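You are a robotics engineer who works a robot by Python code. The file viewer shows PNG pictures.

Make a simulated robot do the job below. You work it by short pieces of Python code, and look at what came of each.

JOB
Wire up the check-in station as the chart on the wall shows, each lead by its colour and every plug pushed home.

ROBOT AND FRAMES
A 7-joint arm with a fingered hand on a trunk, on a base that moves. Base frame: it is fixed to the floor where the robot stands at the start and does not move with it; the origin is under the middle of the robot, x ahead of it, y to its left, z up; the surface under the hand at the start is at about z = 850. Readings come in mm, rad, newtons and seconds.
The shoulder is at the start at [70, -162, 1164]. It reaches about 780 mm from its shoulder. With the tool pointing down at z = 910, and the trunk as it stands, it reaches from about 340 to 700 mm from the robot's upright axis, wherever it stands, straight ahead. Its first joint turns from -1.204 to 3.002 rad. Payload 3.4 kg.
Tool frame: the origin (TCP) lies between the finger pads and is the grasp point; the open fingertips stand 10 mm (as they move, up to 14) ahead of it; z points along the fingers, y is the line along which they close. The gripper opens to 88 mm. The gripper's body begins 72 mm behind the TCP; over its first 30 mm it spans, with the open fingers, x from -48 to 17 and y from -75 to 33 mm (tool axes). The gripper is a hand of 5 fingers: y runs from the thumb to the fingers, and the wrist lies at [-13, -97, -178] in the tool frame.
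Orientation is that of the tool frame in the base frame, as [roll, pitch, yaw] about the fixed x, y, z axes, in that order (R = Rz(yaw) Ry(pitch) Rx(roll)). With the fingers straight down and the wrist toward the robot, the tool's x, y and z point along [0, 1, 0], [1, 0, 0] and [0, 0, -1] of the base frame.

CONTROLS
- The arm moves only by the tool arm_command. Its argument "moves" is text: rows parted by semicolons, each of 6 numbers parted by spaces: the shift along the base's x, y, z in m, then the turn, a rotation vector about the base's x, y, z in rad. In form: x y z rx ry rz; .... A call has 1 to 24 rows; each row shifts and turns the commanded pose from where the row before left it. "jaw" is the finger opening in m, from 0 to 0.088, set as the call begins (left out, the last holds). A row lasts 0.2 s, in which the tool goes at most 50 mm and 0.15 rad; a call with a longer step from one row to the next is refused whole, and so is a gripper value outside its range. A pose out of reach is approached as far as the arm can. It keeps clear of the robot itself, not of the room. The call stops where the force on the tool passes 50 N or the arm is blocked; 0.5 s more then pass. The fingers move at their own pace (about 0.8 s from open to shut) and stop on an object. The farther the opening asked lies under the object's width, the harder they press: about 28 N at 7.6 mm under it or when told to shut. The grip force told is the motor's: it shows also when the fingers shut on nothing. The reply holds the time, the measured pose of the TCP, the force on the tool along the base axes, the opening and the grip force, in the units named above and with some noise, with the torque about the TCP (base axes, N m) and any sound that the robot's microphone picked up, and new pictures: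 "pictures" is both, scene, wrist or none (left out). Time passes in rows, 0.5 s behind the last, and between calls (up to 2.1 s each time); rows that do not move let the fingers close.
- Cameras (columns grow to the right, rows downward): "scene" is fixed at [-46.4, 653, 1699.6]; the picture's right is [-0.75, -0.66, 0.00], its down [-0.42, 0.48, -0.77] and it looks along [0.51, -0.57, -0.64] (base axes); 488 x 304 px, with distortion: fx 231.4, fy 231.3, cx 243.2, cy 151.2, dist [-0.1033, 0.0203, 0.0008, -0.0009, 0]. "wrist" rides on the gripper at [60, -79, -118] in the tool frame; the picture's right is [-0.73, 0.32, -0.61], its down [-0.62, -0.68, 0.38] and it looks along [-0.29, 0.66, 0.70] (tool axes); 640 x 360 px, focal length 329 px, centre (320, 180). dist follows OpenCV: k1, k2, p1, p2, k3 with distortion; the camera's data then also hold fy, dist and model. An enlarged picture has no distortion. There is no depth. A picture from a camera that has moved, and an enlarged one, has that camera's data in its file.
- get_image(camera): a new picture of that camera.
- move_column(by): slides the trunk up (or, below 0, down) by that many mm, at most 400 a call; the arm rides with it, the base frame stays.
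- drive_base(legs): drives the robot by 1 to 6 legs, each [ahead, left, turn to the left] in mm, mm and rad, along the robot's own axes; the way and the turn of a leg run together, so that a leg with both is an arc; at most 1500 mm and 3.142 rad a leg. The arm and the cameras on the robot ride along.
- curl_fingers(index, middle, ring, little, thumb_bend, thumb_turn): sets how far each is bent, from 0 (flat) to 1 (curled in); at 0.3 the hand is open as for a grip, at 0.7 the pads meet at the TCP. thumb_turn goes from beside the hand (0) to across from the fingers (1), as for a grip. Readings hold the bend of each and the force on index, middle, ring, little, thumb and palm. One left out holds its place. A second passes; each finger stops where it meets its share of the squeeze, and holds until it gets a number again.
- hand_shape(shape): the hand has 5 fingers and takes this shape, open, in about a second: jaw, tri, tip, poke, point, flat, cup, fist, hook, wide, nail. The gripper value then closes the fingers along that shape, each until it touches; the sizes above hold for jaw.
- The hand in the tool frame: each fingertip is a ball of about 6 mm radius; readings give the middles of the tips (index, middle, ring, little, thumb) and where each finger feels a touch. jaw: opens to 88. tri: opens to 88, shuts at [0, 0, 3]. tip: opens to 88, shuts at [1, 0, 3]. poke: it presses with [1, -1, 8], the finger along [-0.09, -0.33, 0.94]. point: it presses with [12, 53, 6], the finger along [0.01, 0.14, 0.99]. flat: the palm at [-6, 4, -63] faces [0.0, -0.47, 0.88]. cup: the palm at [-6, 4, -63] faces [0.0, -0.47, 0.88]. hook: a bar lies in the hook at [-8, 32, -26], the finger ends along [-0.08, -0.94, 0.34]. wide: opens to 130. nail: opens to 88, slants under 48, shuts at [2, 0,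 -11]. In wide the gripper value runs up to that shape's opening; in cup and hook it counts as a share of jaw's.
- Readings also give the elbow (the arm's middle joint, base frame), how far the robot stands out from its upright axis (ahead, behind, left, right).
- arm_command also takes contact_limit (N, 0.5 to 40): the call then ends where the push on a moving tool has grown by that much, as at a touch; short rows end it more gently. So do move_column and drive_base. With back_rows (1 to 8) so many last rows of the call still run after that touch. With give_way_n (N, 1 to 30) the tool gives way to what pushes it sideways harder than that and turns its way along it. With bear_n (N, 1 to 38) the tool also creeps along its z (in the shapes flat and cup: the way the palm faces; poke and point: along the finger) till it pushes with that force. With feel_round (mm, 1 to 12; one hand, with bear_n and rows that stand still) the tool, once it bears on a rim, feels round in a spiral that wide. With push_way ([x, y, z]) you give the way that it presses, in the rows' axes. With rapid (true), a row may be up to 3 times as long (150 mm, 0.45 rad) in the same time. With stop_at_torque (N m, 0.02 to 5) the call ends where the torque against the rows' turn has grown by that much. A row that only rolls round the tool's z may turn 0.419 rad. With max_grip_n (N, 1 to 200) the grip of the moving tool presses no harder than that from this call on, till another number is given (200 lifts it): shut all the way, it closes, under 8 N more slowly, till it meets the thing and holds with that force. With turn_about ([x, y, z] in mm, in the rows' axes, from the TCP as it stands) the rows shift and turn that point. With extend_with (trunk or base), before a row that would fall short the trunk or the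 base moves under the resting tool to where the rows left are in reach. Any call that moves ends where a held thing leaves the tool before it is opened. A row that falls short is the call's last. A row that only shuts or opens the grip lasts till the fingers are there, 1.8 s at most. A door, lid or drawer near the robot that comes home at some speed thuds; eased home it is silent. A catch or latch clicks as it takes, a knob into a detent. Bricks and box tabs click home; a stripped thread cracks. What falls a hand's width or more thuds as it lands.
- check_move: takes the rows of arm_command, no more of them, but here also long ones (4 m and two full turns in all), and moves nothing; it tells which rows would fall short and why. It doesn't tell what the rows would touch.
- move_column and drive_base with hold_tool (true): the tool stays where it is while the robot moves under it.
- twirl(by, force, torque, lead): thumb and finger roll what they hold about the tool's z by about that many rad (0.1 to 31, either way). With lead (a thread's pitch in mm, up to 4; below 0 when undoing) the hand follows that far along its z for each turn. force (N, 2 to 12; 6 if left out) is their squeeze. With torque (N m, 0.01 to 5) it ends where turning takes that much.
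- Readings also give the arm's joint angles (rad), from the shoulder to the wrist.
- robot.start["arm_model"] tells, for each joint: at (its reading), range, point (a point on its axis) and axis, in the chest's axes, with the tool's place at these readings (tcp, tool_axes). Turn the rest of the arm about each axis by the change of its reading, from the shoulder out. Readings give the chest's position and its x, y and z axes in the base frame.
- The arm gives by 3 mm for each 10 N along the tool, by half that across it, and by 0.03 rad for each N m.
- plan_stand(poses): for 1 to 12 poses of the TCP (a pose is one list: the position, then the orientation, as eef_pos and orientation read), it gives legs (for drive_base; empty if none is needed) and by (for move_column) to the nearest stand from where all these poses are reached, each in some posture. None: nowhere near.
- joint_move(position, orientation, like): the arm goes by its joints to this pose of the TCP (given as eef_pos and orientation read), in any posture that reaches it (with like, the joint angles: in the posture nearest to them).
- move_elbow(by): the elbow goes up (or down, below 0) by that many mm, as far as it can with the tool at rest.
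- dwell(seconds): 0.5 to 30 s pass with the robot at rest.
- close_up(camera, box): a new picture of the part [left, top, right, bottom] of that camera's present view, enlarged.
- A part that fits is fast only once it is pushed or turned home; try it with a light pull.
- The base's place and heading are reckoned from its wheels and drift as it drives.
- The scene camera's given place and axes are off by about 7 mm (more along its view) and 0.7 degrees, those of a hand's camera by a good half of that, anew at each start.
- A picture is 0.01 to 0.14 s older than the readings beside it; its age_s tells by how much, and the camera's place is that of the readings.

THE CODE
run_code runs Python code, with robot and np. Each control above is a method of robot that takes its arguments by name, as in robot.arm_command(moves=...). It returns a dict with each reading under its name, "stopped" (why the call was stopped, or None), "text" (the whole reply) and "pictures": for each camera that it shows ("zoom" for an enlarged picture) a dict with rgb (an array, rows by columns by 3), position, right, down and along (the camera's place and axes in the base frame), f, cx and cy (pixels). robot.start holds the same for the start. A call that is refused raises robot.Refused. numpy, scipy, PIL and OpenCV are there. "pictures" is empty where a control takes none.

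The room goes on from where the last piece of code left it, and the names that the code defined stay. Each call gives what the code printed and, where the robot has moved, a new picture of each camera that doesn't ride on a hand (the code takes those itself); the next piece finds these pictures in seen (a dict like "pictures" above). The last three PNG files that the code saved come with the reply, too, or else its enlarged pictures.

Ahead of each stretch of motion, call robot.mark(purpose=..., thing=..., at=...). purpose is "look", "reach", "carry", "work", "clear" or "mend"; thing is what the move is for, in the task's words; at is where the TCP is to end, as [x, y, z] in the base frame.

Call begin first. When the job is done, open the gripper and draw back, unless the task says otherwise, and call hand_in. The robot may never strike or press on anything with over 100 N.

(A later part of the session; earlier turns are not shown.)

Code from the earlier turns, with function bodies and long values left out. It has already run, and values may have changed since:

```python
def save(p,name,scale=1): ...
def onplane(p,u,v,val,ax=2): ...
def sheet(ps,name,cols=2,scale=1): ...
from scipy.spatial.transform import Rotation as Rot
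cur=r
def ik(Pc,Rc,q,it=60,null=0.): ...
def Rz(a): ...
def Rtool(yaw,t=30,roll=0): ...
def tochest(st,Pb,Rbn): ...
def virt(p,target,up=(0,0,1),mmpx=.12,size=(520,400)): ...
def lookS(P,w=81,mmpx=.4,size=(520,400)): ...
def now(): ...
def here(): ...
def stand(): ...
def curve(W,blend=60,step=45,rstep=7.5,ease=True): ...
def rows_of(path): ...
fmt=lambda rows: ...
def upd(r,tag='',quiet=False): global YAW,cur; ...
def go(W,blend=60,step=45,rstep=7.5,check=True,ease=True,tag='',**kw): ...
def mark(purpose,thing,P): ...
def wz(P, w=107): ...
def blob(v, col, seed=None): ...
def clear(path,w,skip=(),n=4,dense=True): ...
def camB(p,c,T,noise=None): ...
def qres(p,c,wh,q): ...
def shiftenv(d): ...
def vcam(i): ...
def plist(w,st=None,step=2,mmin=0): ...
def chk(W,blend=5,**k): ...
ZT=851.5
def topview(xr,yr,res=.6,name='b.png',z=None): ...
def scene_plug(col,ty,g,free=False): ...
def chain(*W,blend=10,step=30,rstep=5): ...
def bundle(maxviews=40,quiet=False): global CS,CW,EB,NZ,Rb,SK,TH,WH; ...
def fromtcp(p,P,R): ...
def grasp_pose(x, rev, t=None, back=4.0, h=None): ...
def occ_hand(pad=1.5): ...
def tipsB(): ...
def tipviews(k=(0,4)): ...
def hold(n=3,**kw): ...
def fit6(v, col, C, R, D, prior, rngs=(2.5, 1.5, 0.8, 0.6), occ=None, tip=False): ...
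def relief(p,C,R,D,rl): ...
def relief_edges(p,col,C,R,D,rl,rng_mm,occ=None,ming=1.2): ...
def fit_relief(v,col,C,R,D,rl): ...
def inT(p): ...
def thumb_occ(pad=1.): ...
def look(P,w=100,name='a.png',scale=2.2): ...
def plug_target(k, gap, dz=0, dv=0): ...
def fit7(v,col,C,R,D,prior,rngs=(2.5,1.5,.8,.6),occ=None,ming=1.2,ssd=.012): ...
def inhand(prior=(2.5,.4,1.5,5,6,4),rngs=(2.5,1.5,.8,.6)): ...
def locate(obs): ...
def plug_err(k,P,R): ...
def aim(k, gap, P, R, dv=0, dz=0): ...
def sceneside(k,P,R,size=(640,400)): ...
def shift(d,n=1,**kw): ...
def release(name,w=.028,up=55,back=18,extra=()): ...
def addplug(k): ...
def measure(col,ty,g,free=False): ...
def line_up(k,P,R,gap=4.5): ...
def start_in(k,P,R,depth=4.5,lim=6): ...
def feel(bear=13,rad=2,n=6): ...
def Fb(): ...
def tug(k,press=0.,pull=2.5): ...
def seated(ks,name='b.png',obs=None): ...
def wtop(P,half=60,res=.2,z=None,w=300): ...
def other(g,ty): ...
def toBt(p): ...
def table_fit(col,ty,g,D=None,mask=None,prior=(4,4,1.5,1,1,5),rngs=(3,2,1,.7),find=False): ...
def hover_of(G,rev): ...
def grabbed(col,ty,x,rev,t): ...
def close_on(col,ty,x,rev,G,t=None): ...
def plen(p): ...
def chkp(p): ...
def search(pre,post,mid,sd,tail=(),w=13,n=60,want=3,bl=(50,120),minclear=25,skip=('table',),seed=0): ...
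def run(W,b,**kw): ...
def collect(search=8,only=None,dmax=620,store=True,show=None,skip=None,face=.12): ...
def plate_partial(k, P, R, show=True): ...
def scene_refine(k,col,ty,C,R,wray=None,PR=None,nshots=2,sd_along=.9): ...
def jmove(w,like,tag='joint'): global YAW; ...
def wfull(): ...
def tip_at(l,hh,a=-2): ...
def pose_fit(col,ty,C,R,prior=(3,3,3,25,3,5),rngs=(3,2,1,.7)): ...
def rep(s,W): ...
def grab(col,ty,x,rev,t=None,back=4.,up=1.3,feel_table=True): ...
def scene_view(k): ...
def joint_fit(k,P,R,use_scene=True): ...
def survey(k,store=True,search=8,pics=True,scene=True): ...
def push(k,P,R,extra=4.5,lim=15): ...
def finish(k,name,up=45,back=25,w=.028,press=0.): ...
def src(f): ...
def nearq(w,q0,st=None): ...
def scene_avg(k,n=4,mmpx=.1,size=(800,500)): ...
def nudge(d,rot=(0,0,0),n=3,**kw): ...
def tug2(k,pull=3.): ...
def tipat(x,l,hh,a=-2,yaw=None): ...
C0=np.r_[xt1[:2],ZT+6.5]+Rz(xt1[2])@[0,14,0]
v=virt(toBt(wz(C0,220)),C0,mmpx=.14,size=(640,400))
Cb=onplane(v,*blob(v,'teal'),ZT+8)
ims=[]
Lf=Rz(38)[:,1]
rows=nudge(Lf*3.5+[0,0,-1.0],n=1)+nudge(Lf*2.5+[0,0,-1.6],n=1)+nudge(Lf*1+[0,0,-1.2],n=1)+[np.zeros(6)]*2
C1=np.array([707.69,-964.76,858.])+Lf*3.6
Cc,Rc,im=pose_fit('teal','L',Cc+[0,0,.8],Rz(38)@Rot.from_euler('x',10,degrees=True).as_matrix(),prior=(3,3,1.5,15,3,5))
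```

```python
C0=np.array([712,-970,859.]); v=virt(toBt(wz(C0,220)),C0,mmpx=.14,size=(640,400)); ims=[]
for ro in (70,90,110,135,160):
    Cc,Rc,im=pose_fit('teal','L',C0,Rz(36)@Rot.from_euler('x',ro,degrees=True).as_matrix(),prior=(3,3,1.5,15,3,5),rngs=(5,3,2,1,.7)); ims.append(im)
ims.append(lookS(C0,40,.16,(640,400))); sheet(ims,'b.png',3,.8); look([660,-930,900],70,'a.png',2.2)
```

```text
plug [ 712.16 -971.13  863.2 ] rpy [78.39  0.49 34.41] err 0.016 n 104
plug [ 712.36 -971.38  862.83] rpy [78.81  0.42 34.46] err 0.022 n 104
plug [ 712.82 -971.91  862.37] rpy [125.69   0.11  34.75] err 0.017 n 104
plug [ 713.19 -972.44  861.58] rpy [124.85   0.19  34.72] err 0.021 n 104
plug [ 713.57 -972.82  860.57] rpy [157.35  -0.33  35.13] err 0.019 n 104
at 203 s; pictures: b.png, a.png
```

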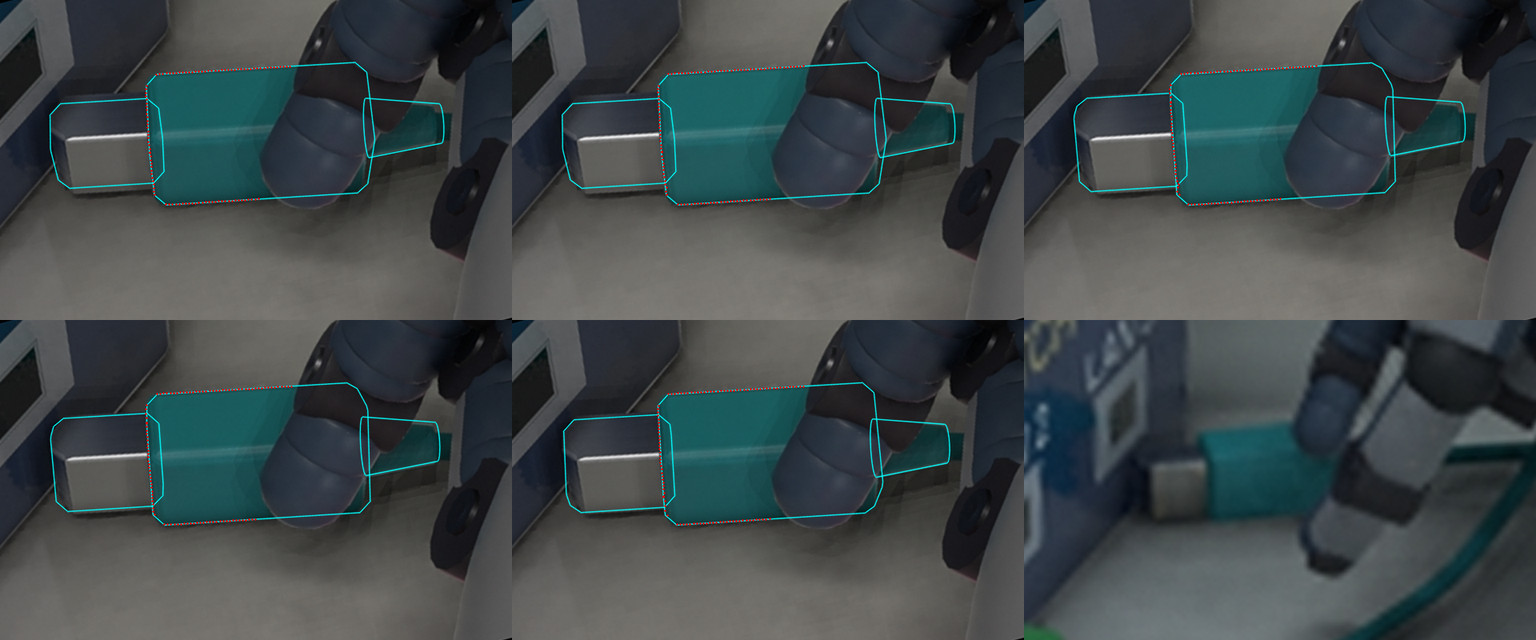

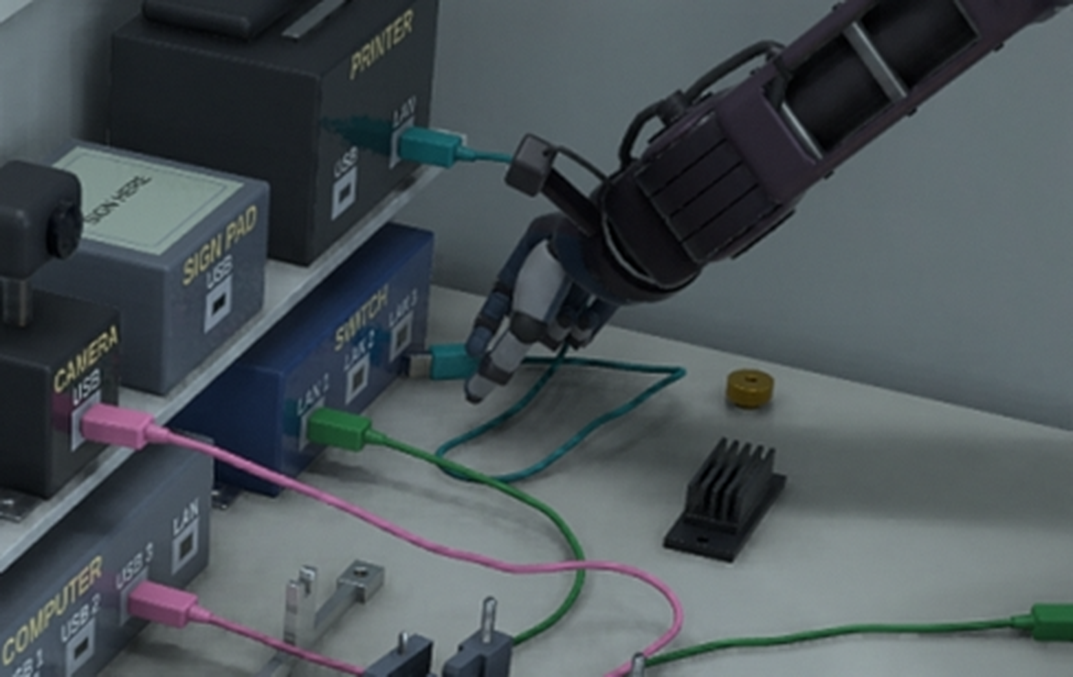

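```python
xt1=np.array([713.2,-972.5,34.5]); h=here()
pts=[(18,17,6),(16.5,12.5,9),(13.5,12.3,9),(10.5,13.6,8.5),(7,16.3,7.5),(3.5,18.4,6),(-0.5,19.8,4),(-4.5,20.6,2),(-8,21,0),(-11,21,-2)]
path=np.vstack([h]+[tipat(xt1,l,hh,a=a,yaw=h[3]) for l,hh,a in pts]); path[:,4:]=h[4:]; path[:,3]=np.linspace(h[3],18,len(path))
for i,(l,hh,a) in enumerate(pts): path[i+1,:3]=tipat(xt1,l,hh,a=a,yaw=path[i+1,3])[:3]
print(path.round(1)); print(clear(path,36,n=4))
mark('mend','roll the teal plug flat',path[-1])
r=upd(robot.arm_command(moves=fmt(rows_of(path))),'roll')
C0=np.array([716,-985,858.]); v=virt(toBt(wz(C0,220)),C0,mmpx=.14,size=(640,400)); sheet([v,lookS(C0,40,.16,(640,400))],'b.png',2)
```

```text
[[ 688.3 -939.4  878.2   23.    30.     0. ]
 [ 697.5 -932.7  871.1   22.5   30.     0. ]
 [ 701.  -932.2  866.6   22.    30.     0. ]
 [ 702.9 -934.6  866.4   21.5   30.     0. ]
 [ 704.4 -937.2  867.7   21.    30.     0. ]
 [ 705.7 -940.6  870.4   20.5   30.     0. ]
 [ 706.7 -944.2  872.5   20.    30.     0. ]
 [ 707.5 -948.6  873.9   19.5   30.     0. ]
 [ 708.3 -952.9  874.7   19.    30.     0. ]
 [ 708.8 -956.9  875.1   18.5   30.     0. ]
 [ 709.1 -960.4  875.1   18.    30.     0. ]]
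[(14.9, 'itip', 'switch'), (16.1, 'index', 'switch'), (20.8, 'curl', 'table'), (28.3, 'palm', 'plugpL')]
roll t=205 [ 709.3 -960.6  875.7   18.3   30.1    0.1] F [1.3 0.7 1.4] w 36.4 gf 0.0 q [ 1.11  1.89 -2.04  1.31  0.67 -0.46  2.65]
at 205 s; pictures: scene, b.png
```

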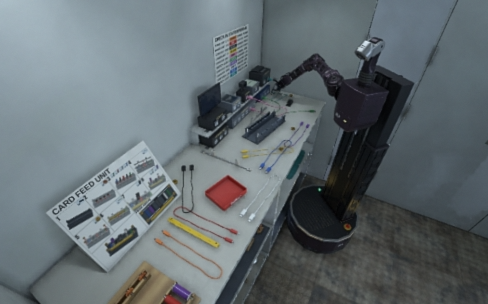

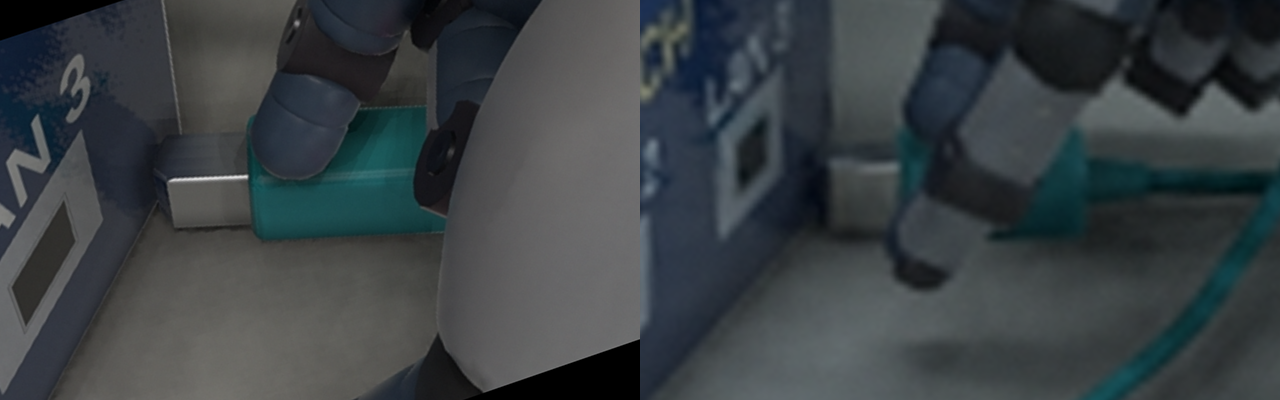

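```python
x,im=table_fit('teal','Ls',(711,-987,18),prior=(4,4,.5,8,1,8),rngs=(5,3,2,1,.7)); xt1=x
P,R=now(); b_=P+R@np.array(cur['fingertips'][0]); print('index in plug frame',Rz(x[2]).T@(b_-np.r_[x[:2],ZT])); sheet([im,wfull()],'b.png',2); look([640,-950,880],50,'a.png',2.4)
```

```text
plug [ 712.69 -990.76   22.69] z -0.4 tilt [-4.95  1.47] err 0.014 n 65
index in plug frame [ 8.49  5.42 20.33]
at 205 s; pictures: b.png, a.png
```

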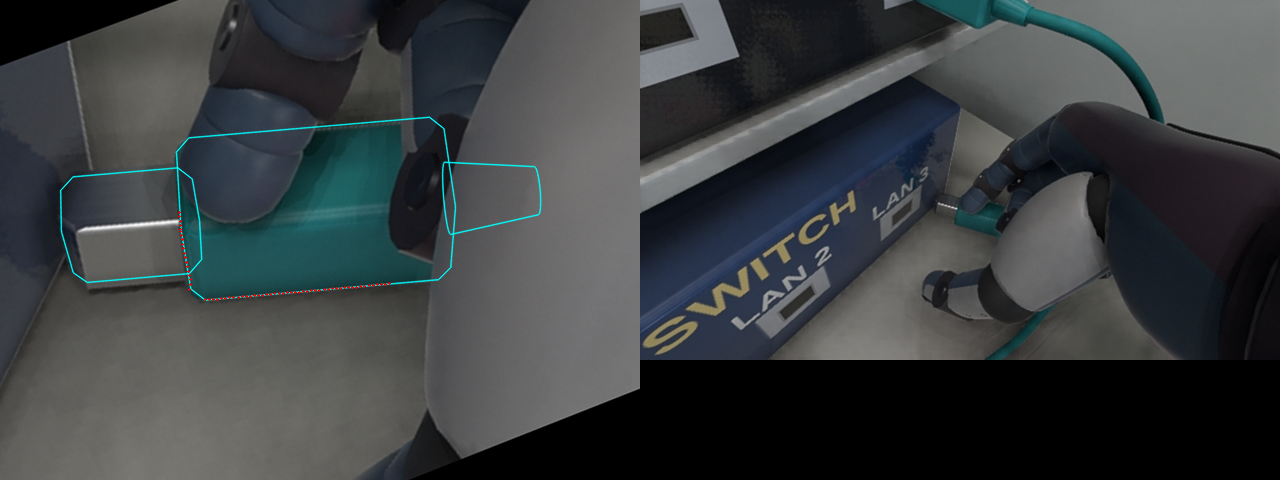

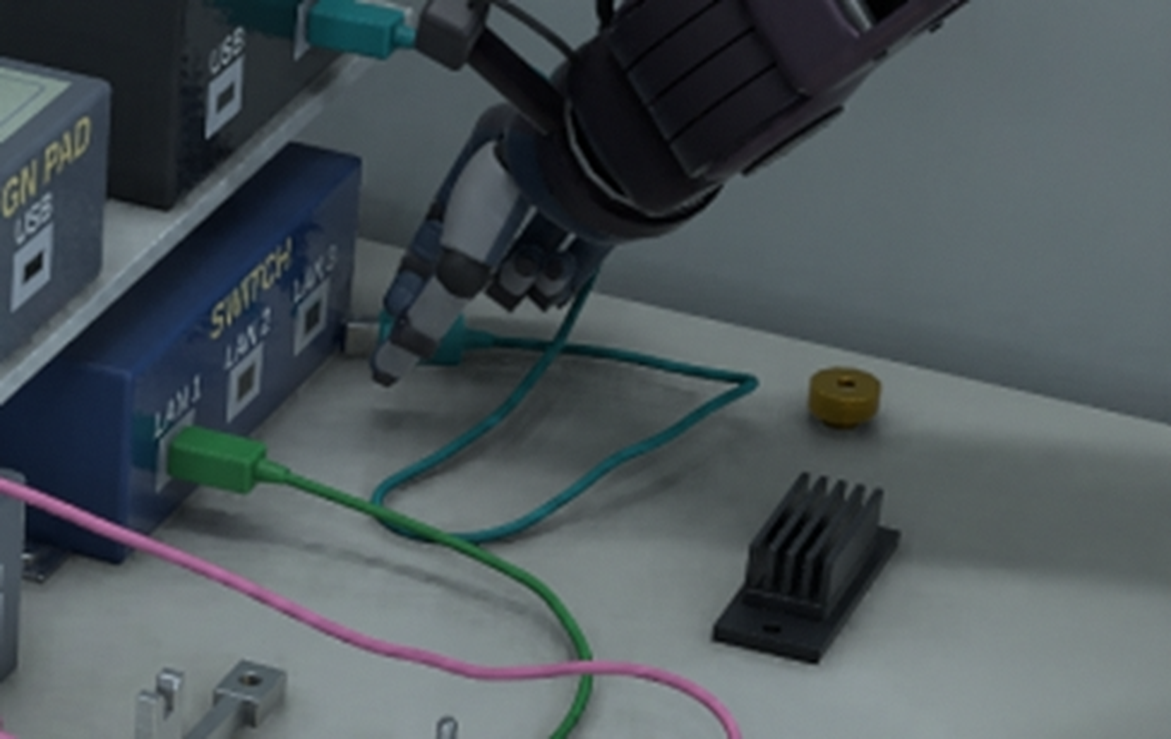

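```python
print(cur['text']); print(robot.start['text'][:3000])
```

```text
time_s: 205.2
eef_pos: [907.6, -784.6, 875.7]
orientation: [-3.14, -0.526, 0.542]
ft_force: [1.1, 1.0, 1.4]
moment: [-0.02, 0.04, 0.04]
grip_width: 36.4
gripper_force: 0.0
shape: tip
bend: [0.53, 0.93, 0.95, 0.96, 0.53, 1.0]
finger forces: [0.1, 0.0, 0.0, 0.0, 0.1, 0.1]
fingertips: [[-0.4, 23.6, 4.2], [-8.4, -3.3, -39.7], [-21.1, -5.8, -47.5], [-30.3, -7.0, -52.2], [0.0, -25.5, 2.3]]
joint angles: [1.108, 1.888, -2.037, 1.306, 0.667, -0.463, 2.649]
elbow: [576.3, -765.4, 1204.7]
joints allow a turn about the tool's z of: [1.222, -1.571]
trunk travel left (down, up): [-669.0, 271.0]
robot x, y, heading: [176.1, -537.8, 1.051]
stands out: [261.0, 261.0, 261.0, 795.0]
chest position: [176.3, -540.2, 1181.7]
chest axes: [[0.4962, 0.8682, 0.0007], [-0.8682, 0.4962, 0.0029], [0.0022, -0.0021, 1.0]]
time_s: 0.0
eef_pos: [417.3, -45.7, 1172.7]
orientation: [-3.141, -0.003, 1.57]
ft_force: [-0.6, -0.4, -0.8]
moment: [0.0, -0.03, -0.01]
grip_width: 87.5
gripper_force: 0.0
shape: jaw
bend: [0.3, 0.3, 0.3, 0.3, 0.3, 0.97]
finger forces: [0.0, 0.0, 0.1, 0.0, 0.1, 0.1]
fingertips: [[4.8, 49.2, 2.2], [-9.4, 49.7, 3.0], [-22.8, 49.8, -0.1], [-36.3, 48.4, -16.5], [-0.4, -50.0, 1.6]]
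joint angles: [2.382, 0.595, -1.77, 2.124, 1.632, -1.41, 1.513]
elbow: [261.1, -313.7, 1356.4]
trunk travel left (down, up): [-650.0, 290.0]
robot x, y, heading: [0.4, -1.6, -0.001]
stands out: [482.0, 261.0, 261.0, 377.0]
chest position: [1.8, -0.4, 1164.1]
chest axes: [[1.0, 0.0, -0.0005], [0.0, 1.0, 0.0013], [0.0005, -0.0013, 1.0]]
at 205 s; pictures: none, as the robot has not moved
```

```python
h=here(); G=grasp_pose(xt1,False,back=3,h=8.3); G[3]=17
W=[h+[0,0,6,0,0,0],np.r_[G[:2]+[-1,3],h[2]+5,G[3:]],G]
p=curve([h]+W,6,12,5); print(G,len(p),clear(p,28,n=4),chkp(p))
mark('mend','teal plug away from the wall',G)
go(W,blend=6,step=12,tag='straddle',jaw=.029)
x,im=table_fit('teal','Ls',xt1,prior=(4,4,.5,2,1,8)); P,R=now(); ft=np.array(cur['fingertips']); print('tips in plug frame',[(Rz(x[2]).T@(P+R@ft[i]-np.r_[x[:2],ZT])).round(1) for i in (0,4)]); sheet([im,wfull()],'b.png',2)
```

```text
[ 708.73 -992.42  862.05   17.     30.      0.  ] 8 [(15.7, 'itip', 'switch'), (16.5, 'curl', 'table'), (16.8, 'index', 'switch'), (26.2, 'palm', 'plugpL')] every row is in reach
straddle t=207 [ 708.3 -992.9  861.5   16.7   30.1   -0. ] F [ 0.3 -0.1  1.2] w 29.5 gf 0.2 q [ 1.13  1.82 -2.19  1.14  0.71 -0.34  2.7 ]  
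plug [ 711.5  -992.2    32.99] z -0.6 tilt [-0.97  0.4 ] err 0.034 n 123
tips in plug frame [array([ -6.2, -19.1,   7.8]), array([ 5.2, 21.8,  7.6])]
at 207 s; pictures: scene, b.png
```

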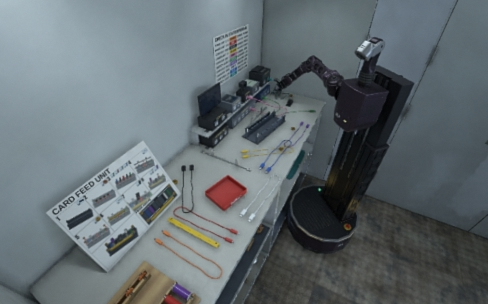

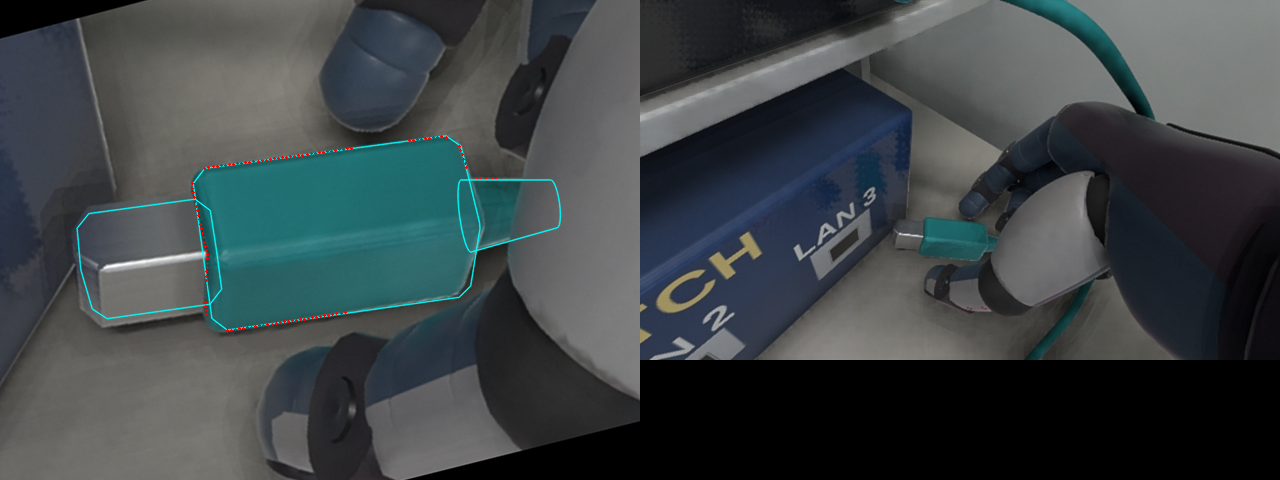

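```python
upd(robot.arm_command(moves=fmt(nudge([-3,-1.5,.5],[0,0,4],1)+[np.zeros(6)]*3),jaw=0.0,max_grip_n=9),'grip')
if cur['grip_width']>5:
    Cc,Rc,im=pose_fit('teal','Ls',np.r_[x[:2],ZT+7.8],Rz(28),prior=(3,3,1,8,4,8)); sheet([im,wfull()],'b.png',2); print(cur['fingertips'])
```

```text
grip t=208 [ 707.  -993.   861.7   20.6   29.9   -0. ] F [-0.1  0.7  0.2] w 11.3 gf 9.0 q [ 1.16  1.84 -2.22  1.14  0.64 -0.27  2.7 ]  mean force: [0.05, 0.59, 0.34] | touch: [[-1.1, 8.1, 2.6], -, -, -, [2.5, -7.0, 3.0]]
plug [ 712.75 -991.18  859.55] rpy [-2.07 -2.32 33.72] err 0.020 n 89
[[-0.2, 11.3, 2.9], [-6.5, -3.0, -40.7], [-21.1, -5.8, -47.5], [-30.7, -6.9, -52.6], [0.1, -10.4, 2.7]]
at 209 s; pictures: scene, b.png
```

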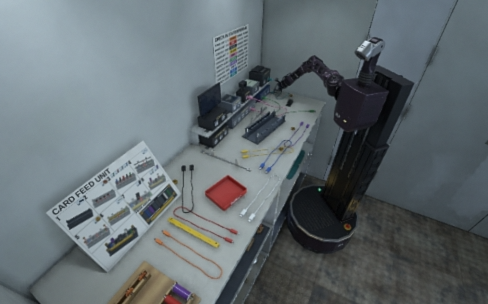

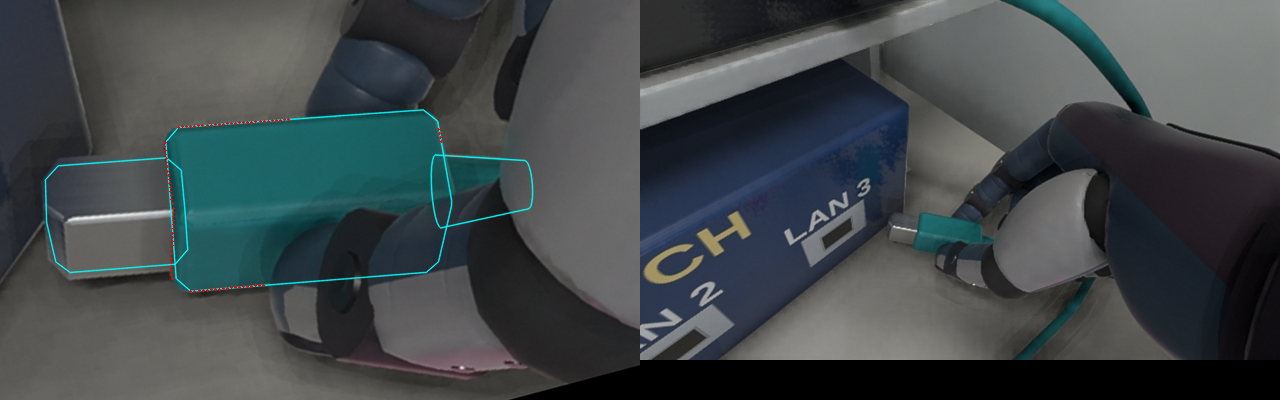

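```python
h=here(); E=h+[-9,50,0,-12,0,0]
mark('mend','teal plug away from the wall',E)
go([h+[-6,6,2.5,-1,0,0],E+[0,-4,2.5,0,0,0],E+[0,0,.3,0,0,0]],blend=5,step=14,tag='slide')
upd(robot.arm_command(moves=fmt([np.zeros(6)]*2+nudge([-1,-2,15],n=2)),jaw=.024),'let go')
x,im=table_fit('teal','Ls',(703,-942,22),prior=(4,4,.5,4,1,8),rngs=(5,3,2,1,.7)); sheet([im,wfull()],'b.png',2); look([640,-950,880],50,'a.png',2.4)
```

```text
slide t=210 [ 696.1 -942.2  863.5    8.6   29.9   -0.1] F [-0.4 -0.  -0.4] w 10.1 gf 9.2 q [ 1.17  1.87 -2.05  1.42  0.66 -0.71  2.79]  touch: [[0.9, 7.7, 2.5], -, -, -, [2.3, -5.8, 2.8]]
let go t=212 [ 695.1 -944.8  879.1    8.6   29.7   -0.1] F [ 0.   0.9 -0.3] w 26.9 gf 0.0 q [ 1.15  1.91 -1.99  1.44  0.69 -0.73  2.72]  
plug [ 702.57 -940.49   32.46] z -0.8 tilt [1.04 2.69] err 0.025 n 121
at 212 s; pictures: scene, b.png, a.png
```

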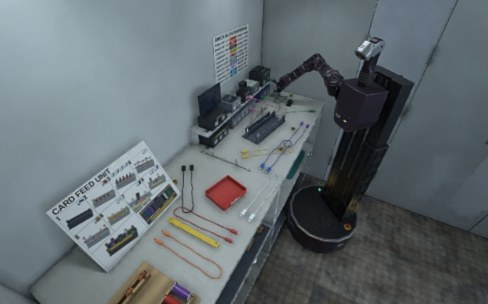

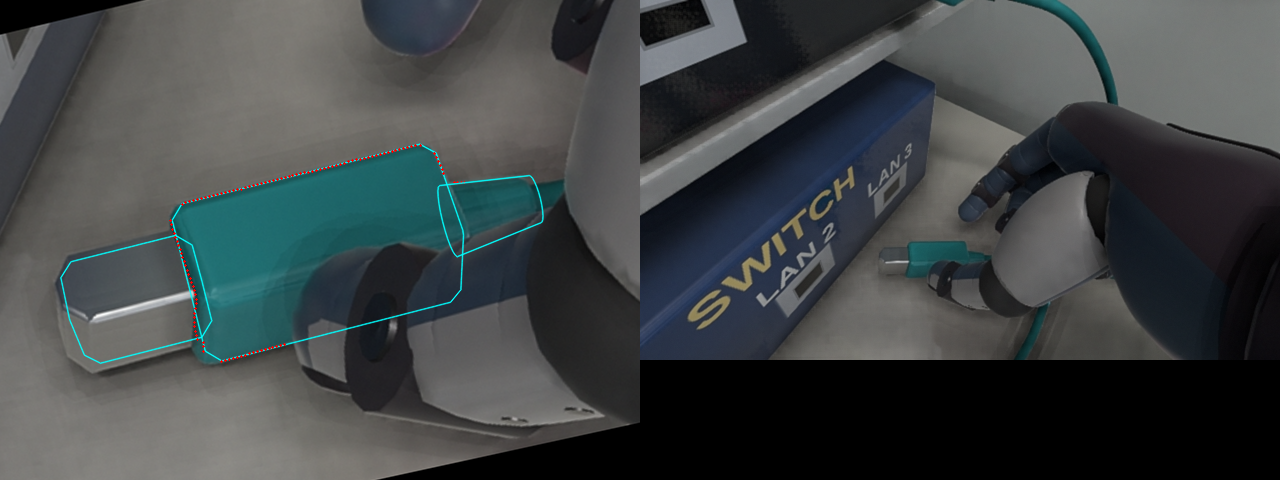

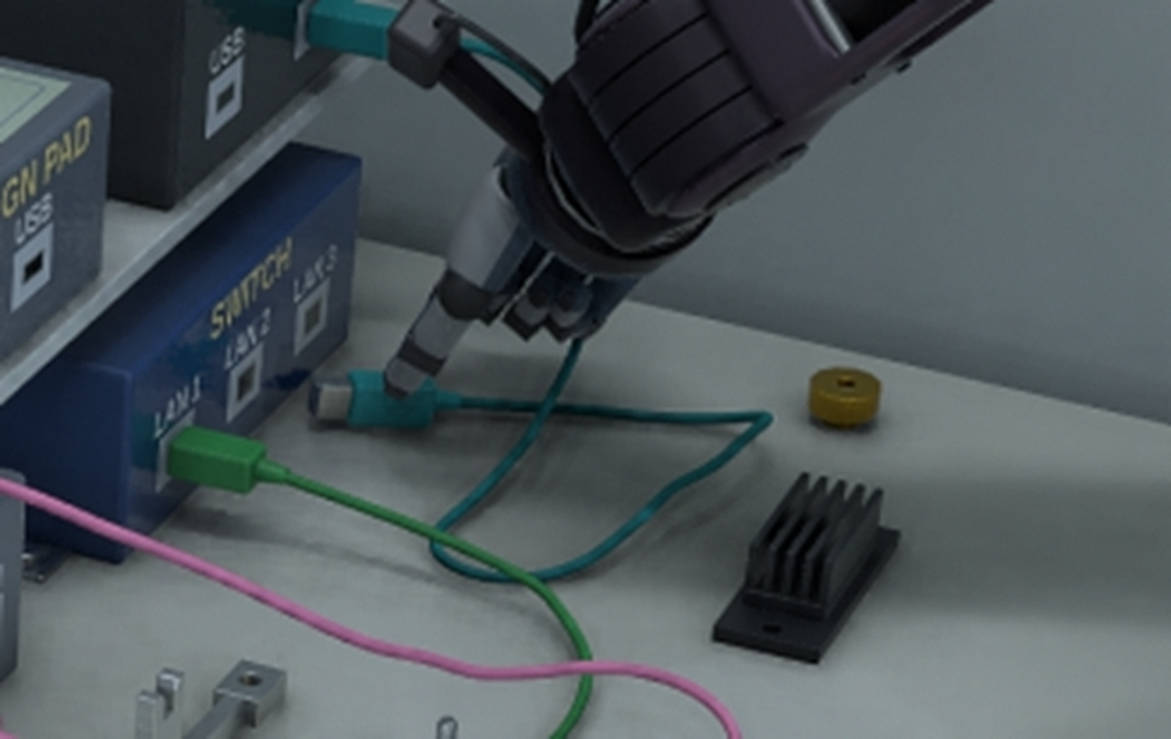

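```python
xt1=x[:3].copy(); TT=np.array([0,-13.9,2.4]); 
def thumbat(x,l,hh,phi,a=-3,yaw=None,t=28,tt=None):
    yaw=x[2] if yaw is None else yaw; Rt_=Rtool(yaw,t,phi); ball=np.r_[x[:2],ZT-.3]+Rz(x[2])@[a,l,hh]
    return np.r_[ball-Rt_@(TT if tt is None else tt),yaw,t,phi]
h=here(); Y=29
W=[thumbat(xt1,-2,27,8,yaw=22),thumbat(xt1,-17,25,11,yaw=Y),thumbat(xt1,-17.5,13.5,11,yaw=Y)]
pts=[(-13.7,13,11),(-10.5,14,12),(-7,16.6,14),(-3.5,18.7,16),(.5,20.1,18),(4.5,21,20),(8,21.4,22),(11,21.5,23),(14.5,20.8,23),(17,19.5,22)]
S_=[thumbat(xt1,*p_,yaw=Y) for p_ in pts]; p=curve([h]+W,6,12,5); full=np.vstack([p,S_])
print(clear(full,15.5,n=5),chkp(full)); print([ (Rz(xt1[2]).T@(s[:3]+Rtool(*s[3:])@[0,13.6,3]-np.r_[xt1[:2],ZT])).round(1).tolist() for s in S_])
```

```text
[(9.9, 'itip', 'switch'), (10.0, 'index', 'switch'), (12.7, 'curl', 'table'), (21.0, 'curl', 'switch'), (22.3, 'palm', 'plugpL')] every row is in reach
[[-4.3, -40.6, 6.9], [-4.3, -37.3, 7.5], [-4.3, -33.5, 9.1], [-4.3, -29.8, 10.3], [-4.3, -25.5, 10.8], [-4.3, -21.1, 10.8], [-4.2, -17.3, 10.3], [-4.2, -14.1, 10.0], [-4.2, -10.6, 9.3], [-4.2, -8.3, 8.4]]
at 212 s; pictures: scene
```

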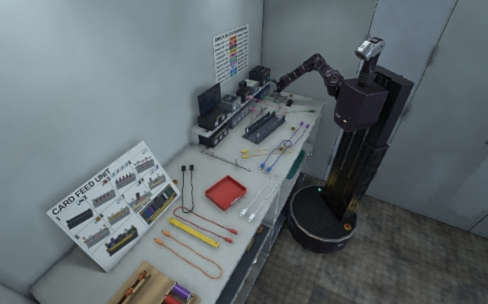

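```python
W=[thumbat(xt1,-2,28,5,yaw=22),thumbat(xt1,-18,26,7,yaw=Y),thumbat(xt1,-18,13.2,7,yaw=Y)]
mark('mend','roll the teal plug into the pinch',W[-1])
go(W,blend=6,step=12,jaw=.0155,max_grip_n=18,tag='set')
def tips_rel(x):
    P,R=now(); ft=np.array(cur['fingertips']); o=[(Rz(x[2]).T@(P+R@ft[i]-np.r_[x[:2],ZT])).round(1) for i in (0,4)]; print('index',o[0],'thumb',o[1]); return o
x,im=table_fit('teal','Ls',xt1,prior=(4,4,.5,3,1,8),rngs=(5,3,2,1,.7)); tips_rel(x); print(cur['fingertips']); sheet([im,wfull()],'b.png',2)
```

```text
set t=215 [ 715.3 -970.8  862.5   29.1   28.2    7.1] F [-0.5  0.6  1.1] w 13.9 gf 0.1 q [ 1.12  1.8  -2.2   1.    2.08 -0.14  1.23]  
plug [ 701.71 -938.21   67.28] z -1.3 tilt [-0.11  0.39] err 0.032 n 175
index [-31.6 -37.2   6.8] thumb [-14.2 -14.9  10.1]
[[0.7, 14.1, 3.2], [-6.5, -2.8, -39.5], [-20.5, -6.2, -45.6], [-30.5, -6.7, -50.9], [0.5, -14.4, 3.3]]
at 215 s; pictures: scene, b.png
```

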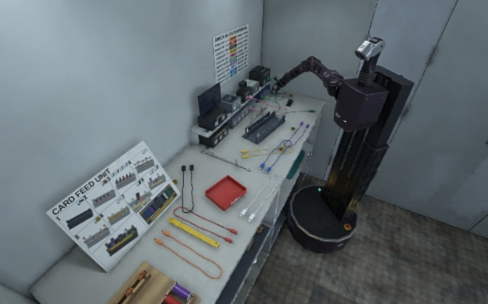

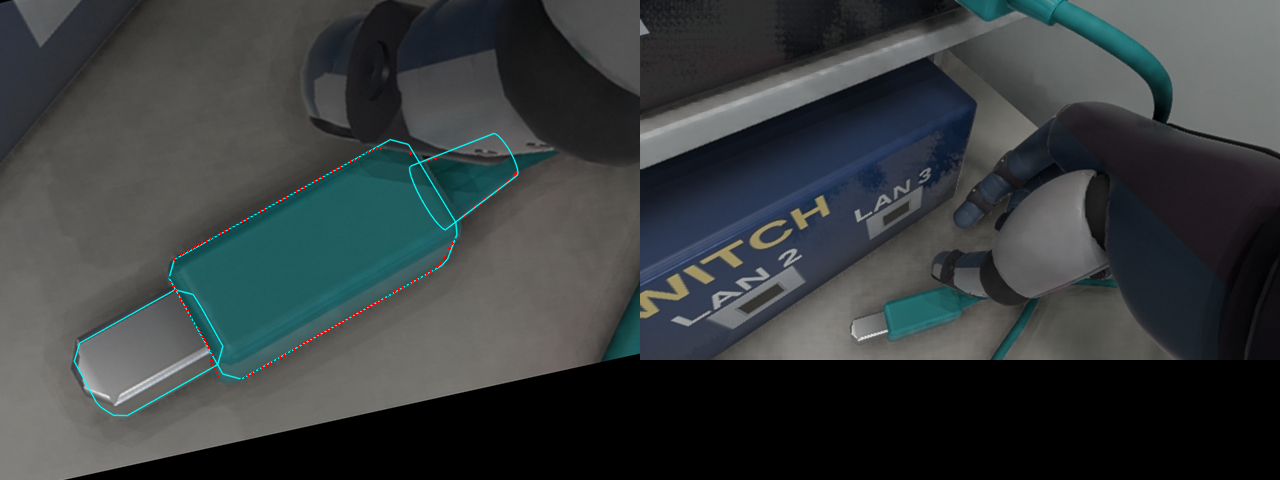

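```python
look([640,-950,880],50,'a.png',2.4); save(wfull(),'b.png',2)
```

```text
at 215 s; pictures: a.png, b.png
```

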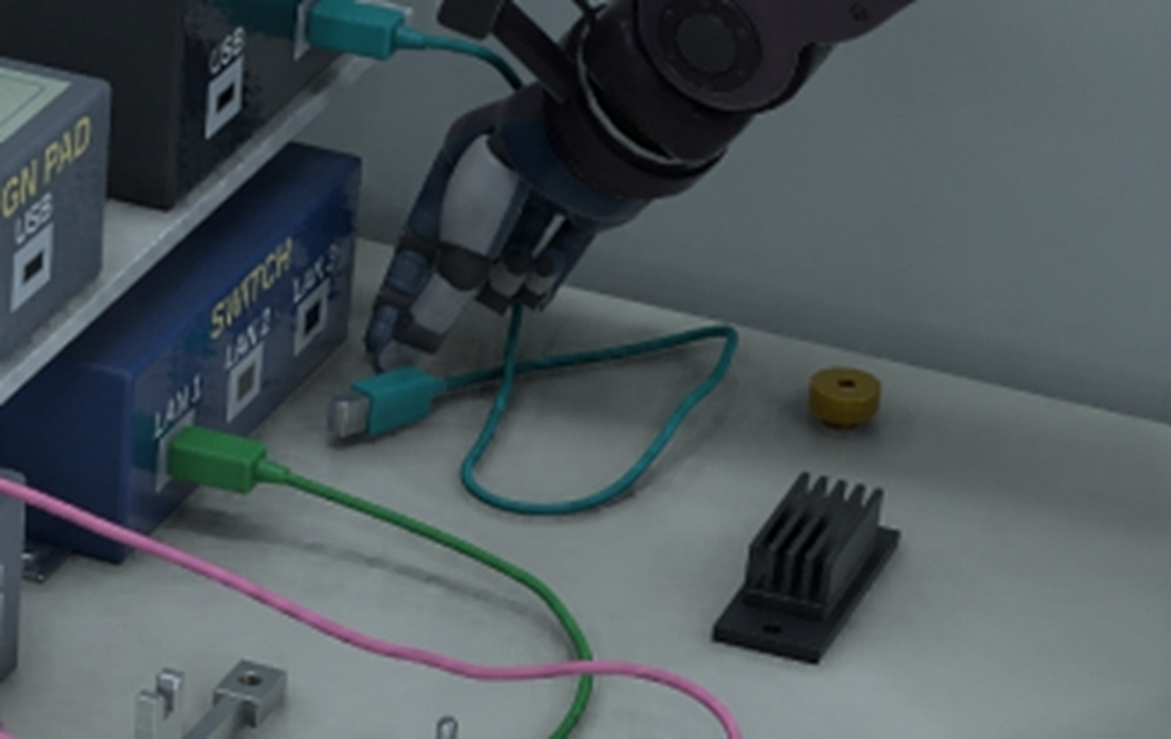

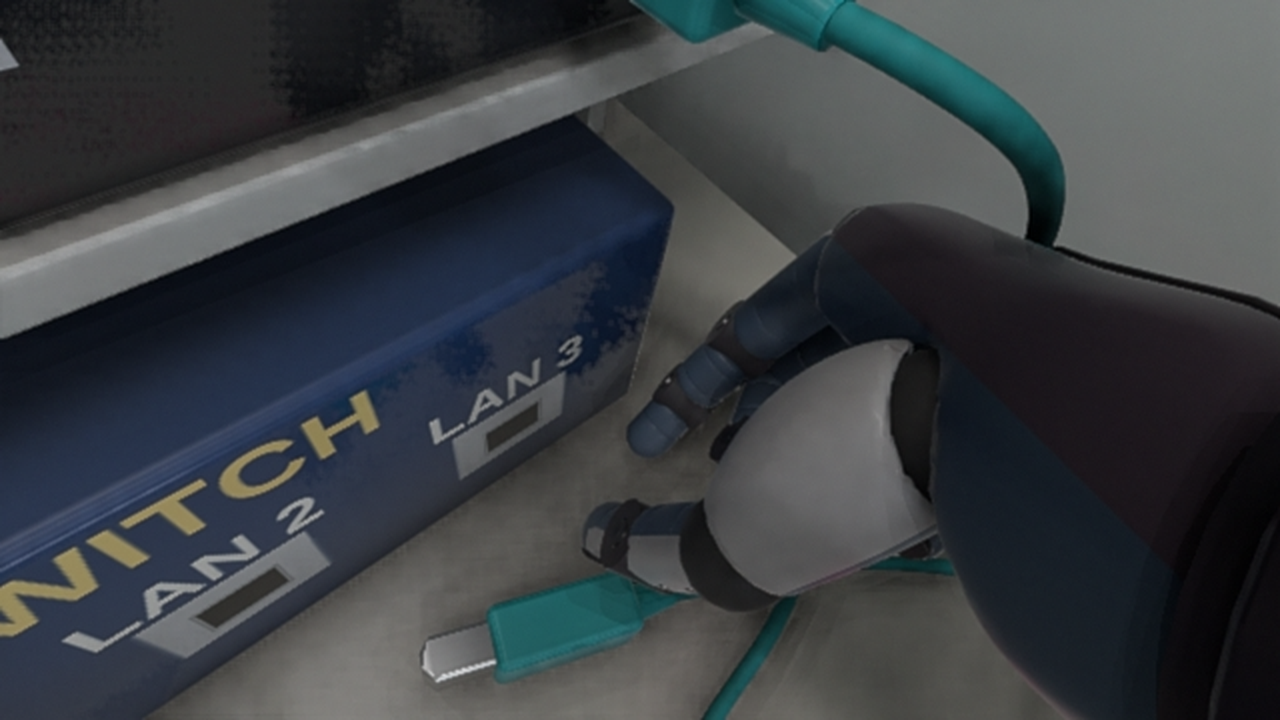

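```python
xt1=x[:3].copy(); TT=np.array([.3,-14.2,3.]); h=here()
pts=[(-17.5,13.2,9,-5,31),(-13.7,13,10,-4,33),(-10.5,14,12,-4,35),(-7,16.6,14,-4,38),(-3.5,18.7,16,-4,41),(.5,20.1,18,-4,44),(4.5,21,20,-4,47),(8,21.4,21,-4,50),(11,21.5,22,-4,53),(14.5,20.8,22,-4,55),(17,19.7,21,-4,57)]
S_=np.array([thumbat(xt1,l,hh,ph,a,yw,t=27) for l,hh,ph,a,yw in pts]); full=np.vstack([h,S_]); print(full.round(1))
print(clear(full,16.5,n=6),chkp(full))
q=np.array(cur['joint angles'])
for w in full:
    Pc,Rc=tochest(stand(),w[:3],Rtool(*w[3:])); o=ik(Pc,Rc,q); q=np.array(o[0] if isinstance(o,tuple) else o); print(q.round(2))
```

```text
[[ 715.3 -970.8  862.5   29.1   28.2    7.1]
 [ 721.9 -962.8  864.7   31.    27.     9. ]
 [ 719.3 -960.2  864.2   33.    27.    10. ]
 [ 716.8 -958.7  864.7   35.    27.    12. ]
 [ 714.2 -957.   866.8   38.    27.    14. ]
 [ 711.6 -955.2  868.4   41.    27.    16. ]
 [ 708.5 -953.1  869.3   44.    27.    18. ]
 [ 705.3 -951.   869.7   47.    27.    20. ]
 [ 702.6 -949.2  869.9   50.    27.    21. ]
 [ 700.3 -947.5  869.7   53.    27.    22. ]
 [ 697.4 -945.7  869.    55.    27.    22. ]
 [ 695.5 -944.4  868.2   57.    27.    21. ]]
[(2.5, 'itip', 'switch'), (2.6, 'index', 'switch'), (10.9, 'palm', 'switch'), (11.2, 'curl', 'switch'), (12.6, 'palm', 'plugpL'), (14.8, 'curl', 'table')] every row is in reach
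[ 1.21  1.8  -2.26  0.98  2.11 -0.16  1.17]
[ 1.37  1.8  -2.3   0.92  2.14 -0.28  1.03]
[ 1.46  1.82 -2.33  0.91  2.17 -0.32  0.92]
[ 1.58  1.84 -2.37  0.86  2.21 -0.4   0.79]
[ 1.7   1.86 -2.39  0.8   2.25 -0.5   0.64]
[ 1.81  1.86 -2.43  0.72  2.29 -0.6   0.51]
[ 1.93  1.85 -2.49  0.63  2.32 -0.7   0.39]
[ 2.15  1.85 -2.57  0.51  2.25 -0.83  0.3 ]
[ 2.4   1.86 -2.57  0.38  2.06 -0.96  0.21]
[ 2.74  1.83 -2.57  0.16  1.88 -1.08  0.05]
[ 2.72  1.83 -2.57  0.16  1.92 -1.1   0.02]
[ 2.77  1.84 -2.57  0.15  1.82 -1.1  -0.04]
at 215 s; pictures: scene
```

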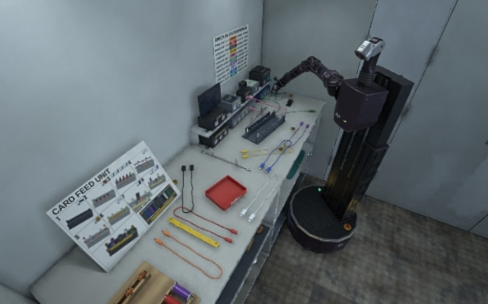

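```python
G=grasp_pose(xt1,False,back=3,h=8.6); G[3]=56; h=here()
W=[h+[-1,1,16,3,0,-3],np.r_[G[:2]+[1,-2],h[2]+18,G[3:]],G]
p=curve([h]+W,6,12,5); print(G,len(p),clear(p,28,n=4)); 
Wc=[G+[-12,16,36,6,-2,0],[625,-872,1010,90,12,7],[500,-812,1030,130,16,8],[400,-778,960,150,28,0],[388,-777,863,150,30,0]]
pc=curve([G]+Wc,50,45,7.8); print(chkp(np.vstack([p[::2],pc[1:]])),clear(pc[2:],12,n=3))
mark('mend','teal plug, to untwist its cord',G)
go(W,blend=6,step=12,tag='straddle',jaw=.029)
x,im=table_fit('teal','Ls',xt1,prior=(4,4,.5,2,1,8),rngs=(5,3,2,1,.7)); tips_rel(x); sheet([im,wfull()],'b.png',2)
```

```text
[ 700.05 -942.18  862.35   56.     30.      0.  ] 11 [(6.7, 'itip', 'switch'), (7.2, 'index', 'switch'), (13.2, 'palm', 'plugpL'), (15.0, 'index', 'plugpL')]
every row is in reach [(15.1, 'index', 'plugpL'), (16.8, 'palm', 'plugpL'), (17.4, 'curl', 'table')]
straddle t=218 [ 700.1 -942.9  862.8   55.7   30.1   -0. ] F [-0.1  0.  -0.2] w 26.1 gf 0.1 q [ 1.92  2.11 -2.25  1.04  1.97 -0.38  0.3 ]  
plug [ 701.7  -938.47   70.88] z -0.9 tilt [-0.29 -0.86] err 0.020 n 120
index [ -8.5 -20.2   7.8] thumb [ 2.5 20.2  8.7]
at 218 s; pictures: scene, b.png
```

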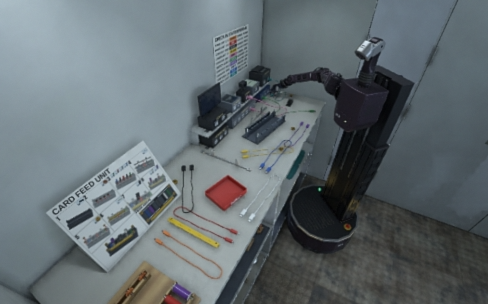

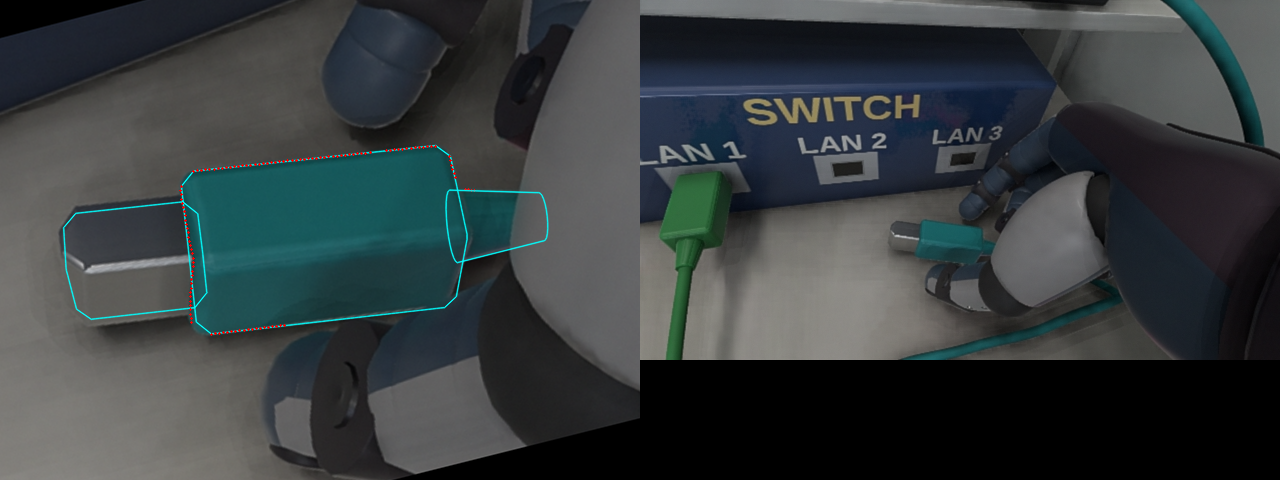

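```python
upd(robot.arm_command(moves=fmt(nudge([0,1,0],[0,0,7],1)+[np.zeros(6)]*3),jaw=0.0,max_grip_n=14),'grip')
assert cur['grip_width']>6
h=here(); Wc=[h+[-14,14,30,3,-2,0],[625,-872,1000,90,14,5],[540,-830,1035,118,16,6]]
pc=curve([h]+Wc,50,45,7.8); print(chkp(np.vstack([pc,[400,-778,960,148,28,0],[388,-777,863,148,30,0]])),clear(pc[1:],12,n=3))
mark('mend','draw the teal cord out straight',[388,-777,863])
run(Wc,50,tag='lift'); look([600,-900,920],75,'a.png',2.4); save(wfull(),'b.png',1.5)
```

```text
grip t=219 [ 701.5 -941.8  864.1   63.    29.9    0.1] F [-0.1 -0.7  0.1] w 8.8 gf 13.7 q [ 2.1   2.13 -2.22  0.91  2.02 -0.56 -0.  ]  mean force: [0.05, 0.16, 0.01] | touch: [[1.2, 5.7, 3.1], -, -, -, [0.4, -8.3, 2.3]]
every row is in reach [(9.0, 'index', 'plugpL'), (10.1, 'palm', 'plugpL'), (16.2, 'curl', 'plugpL')]
lift t=222 [ 540.1 -829.6 1033.7  118.    16.1    5.8] F [ 0.4  0.4 -0.4] w 5.5 gf 14.3 q [ 1.51  2.43 -1.48  1.73  2.06 -1.18 -0.33]  touch: [[1.2, 4.8, 4.1], -, -, -, [0.3, -7.3, 3.4]]
at 223 s; pictures: scene, a.png, b.png
```

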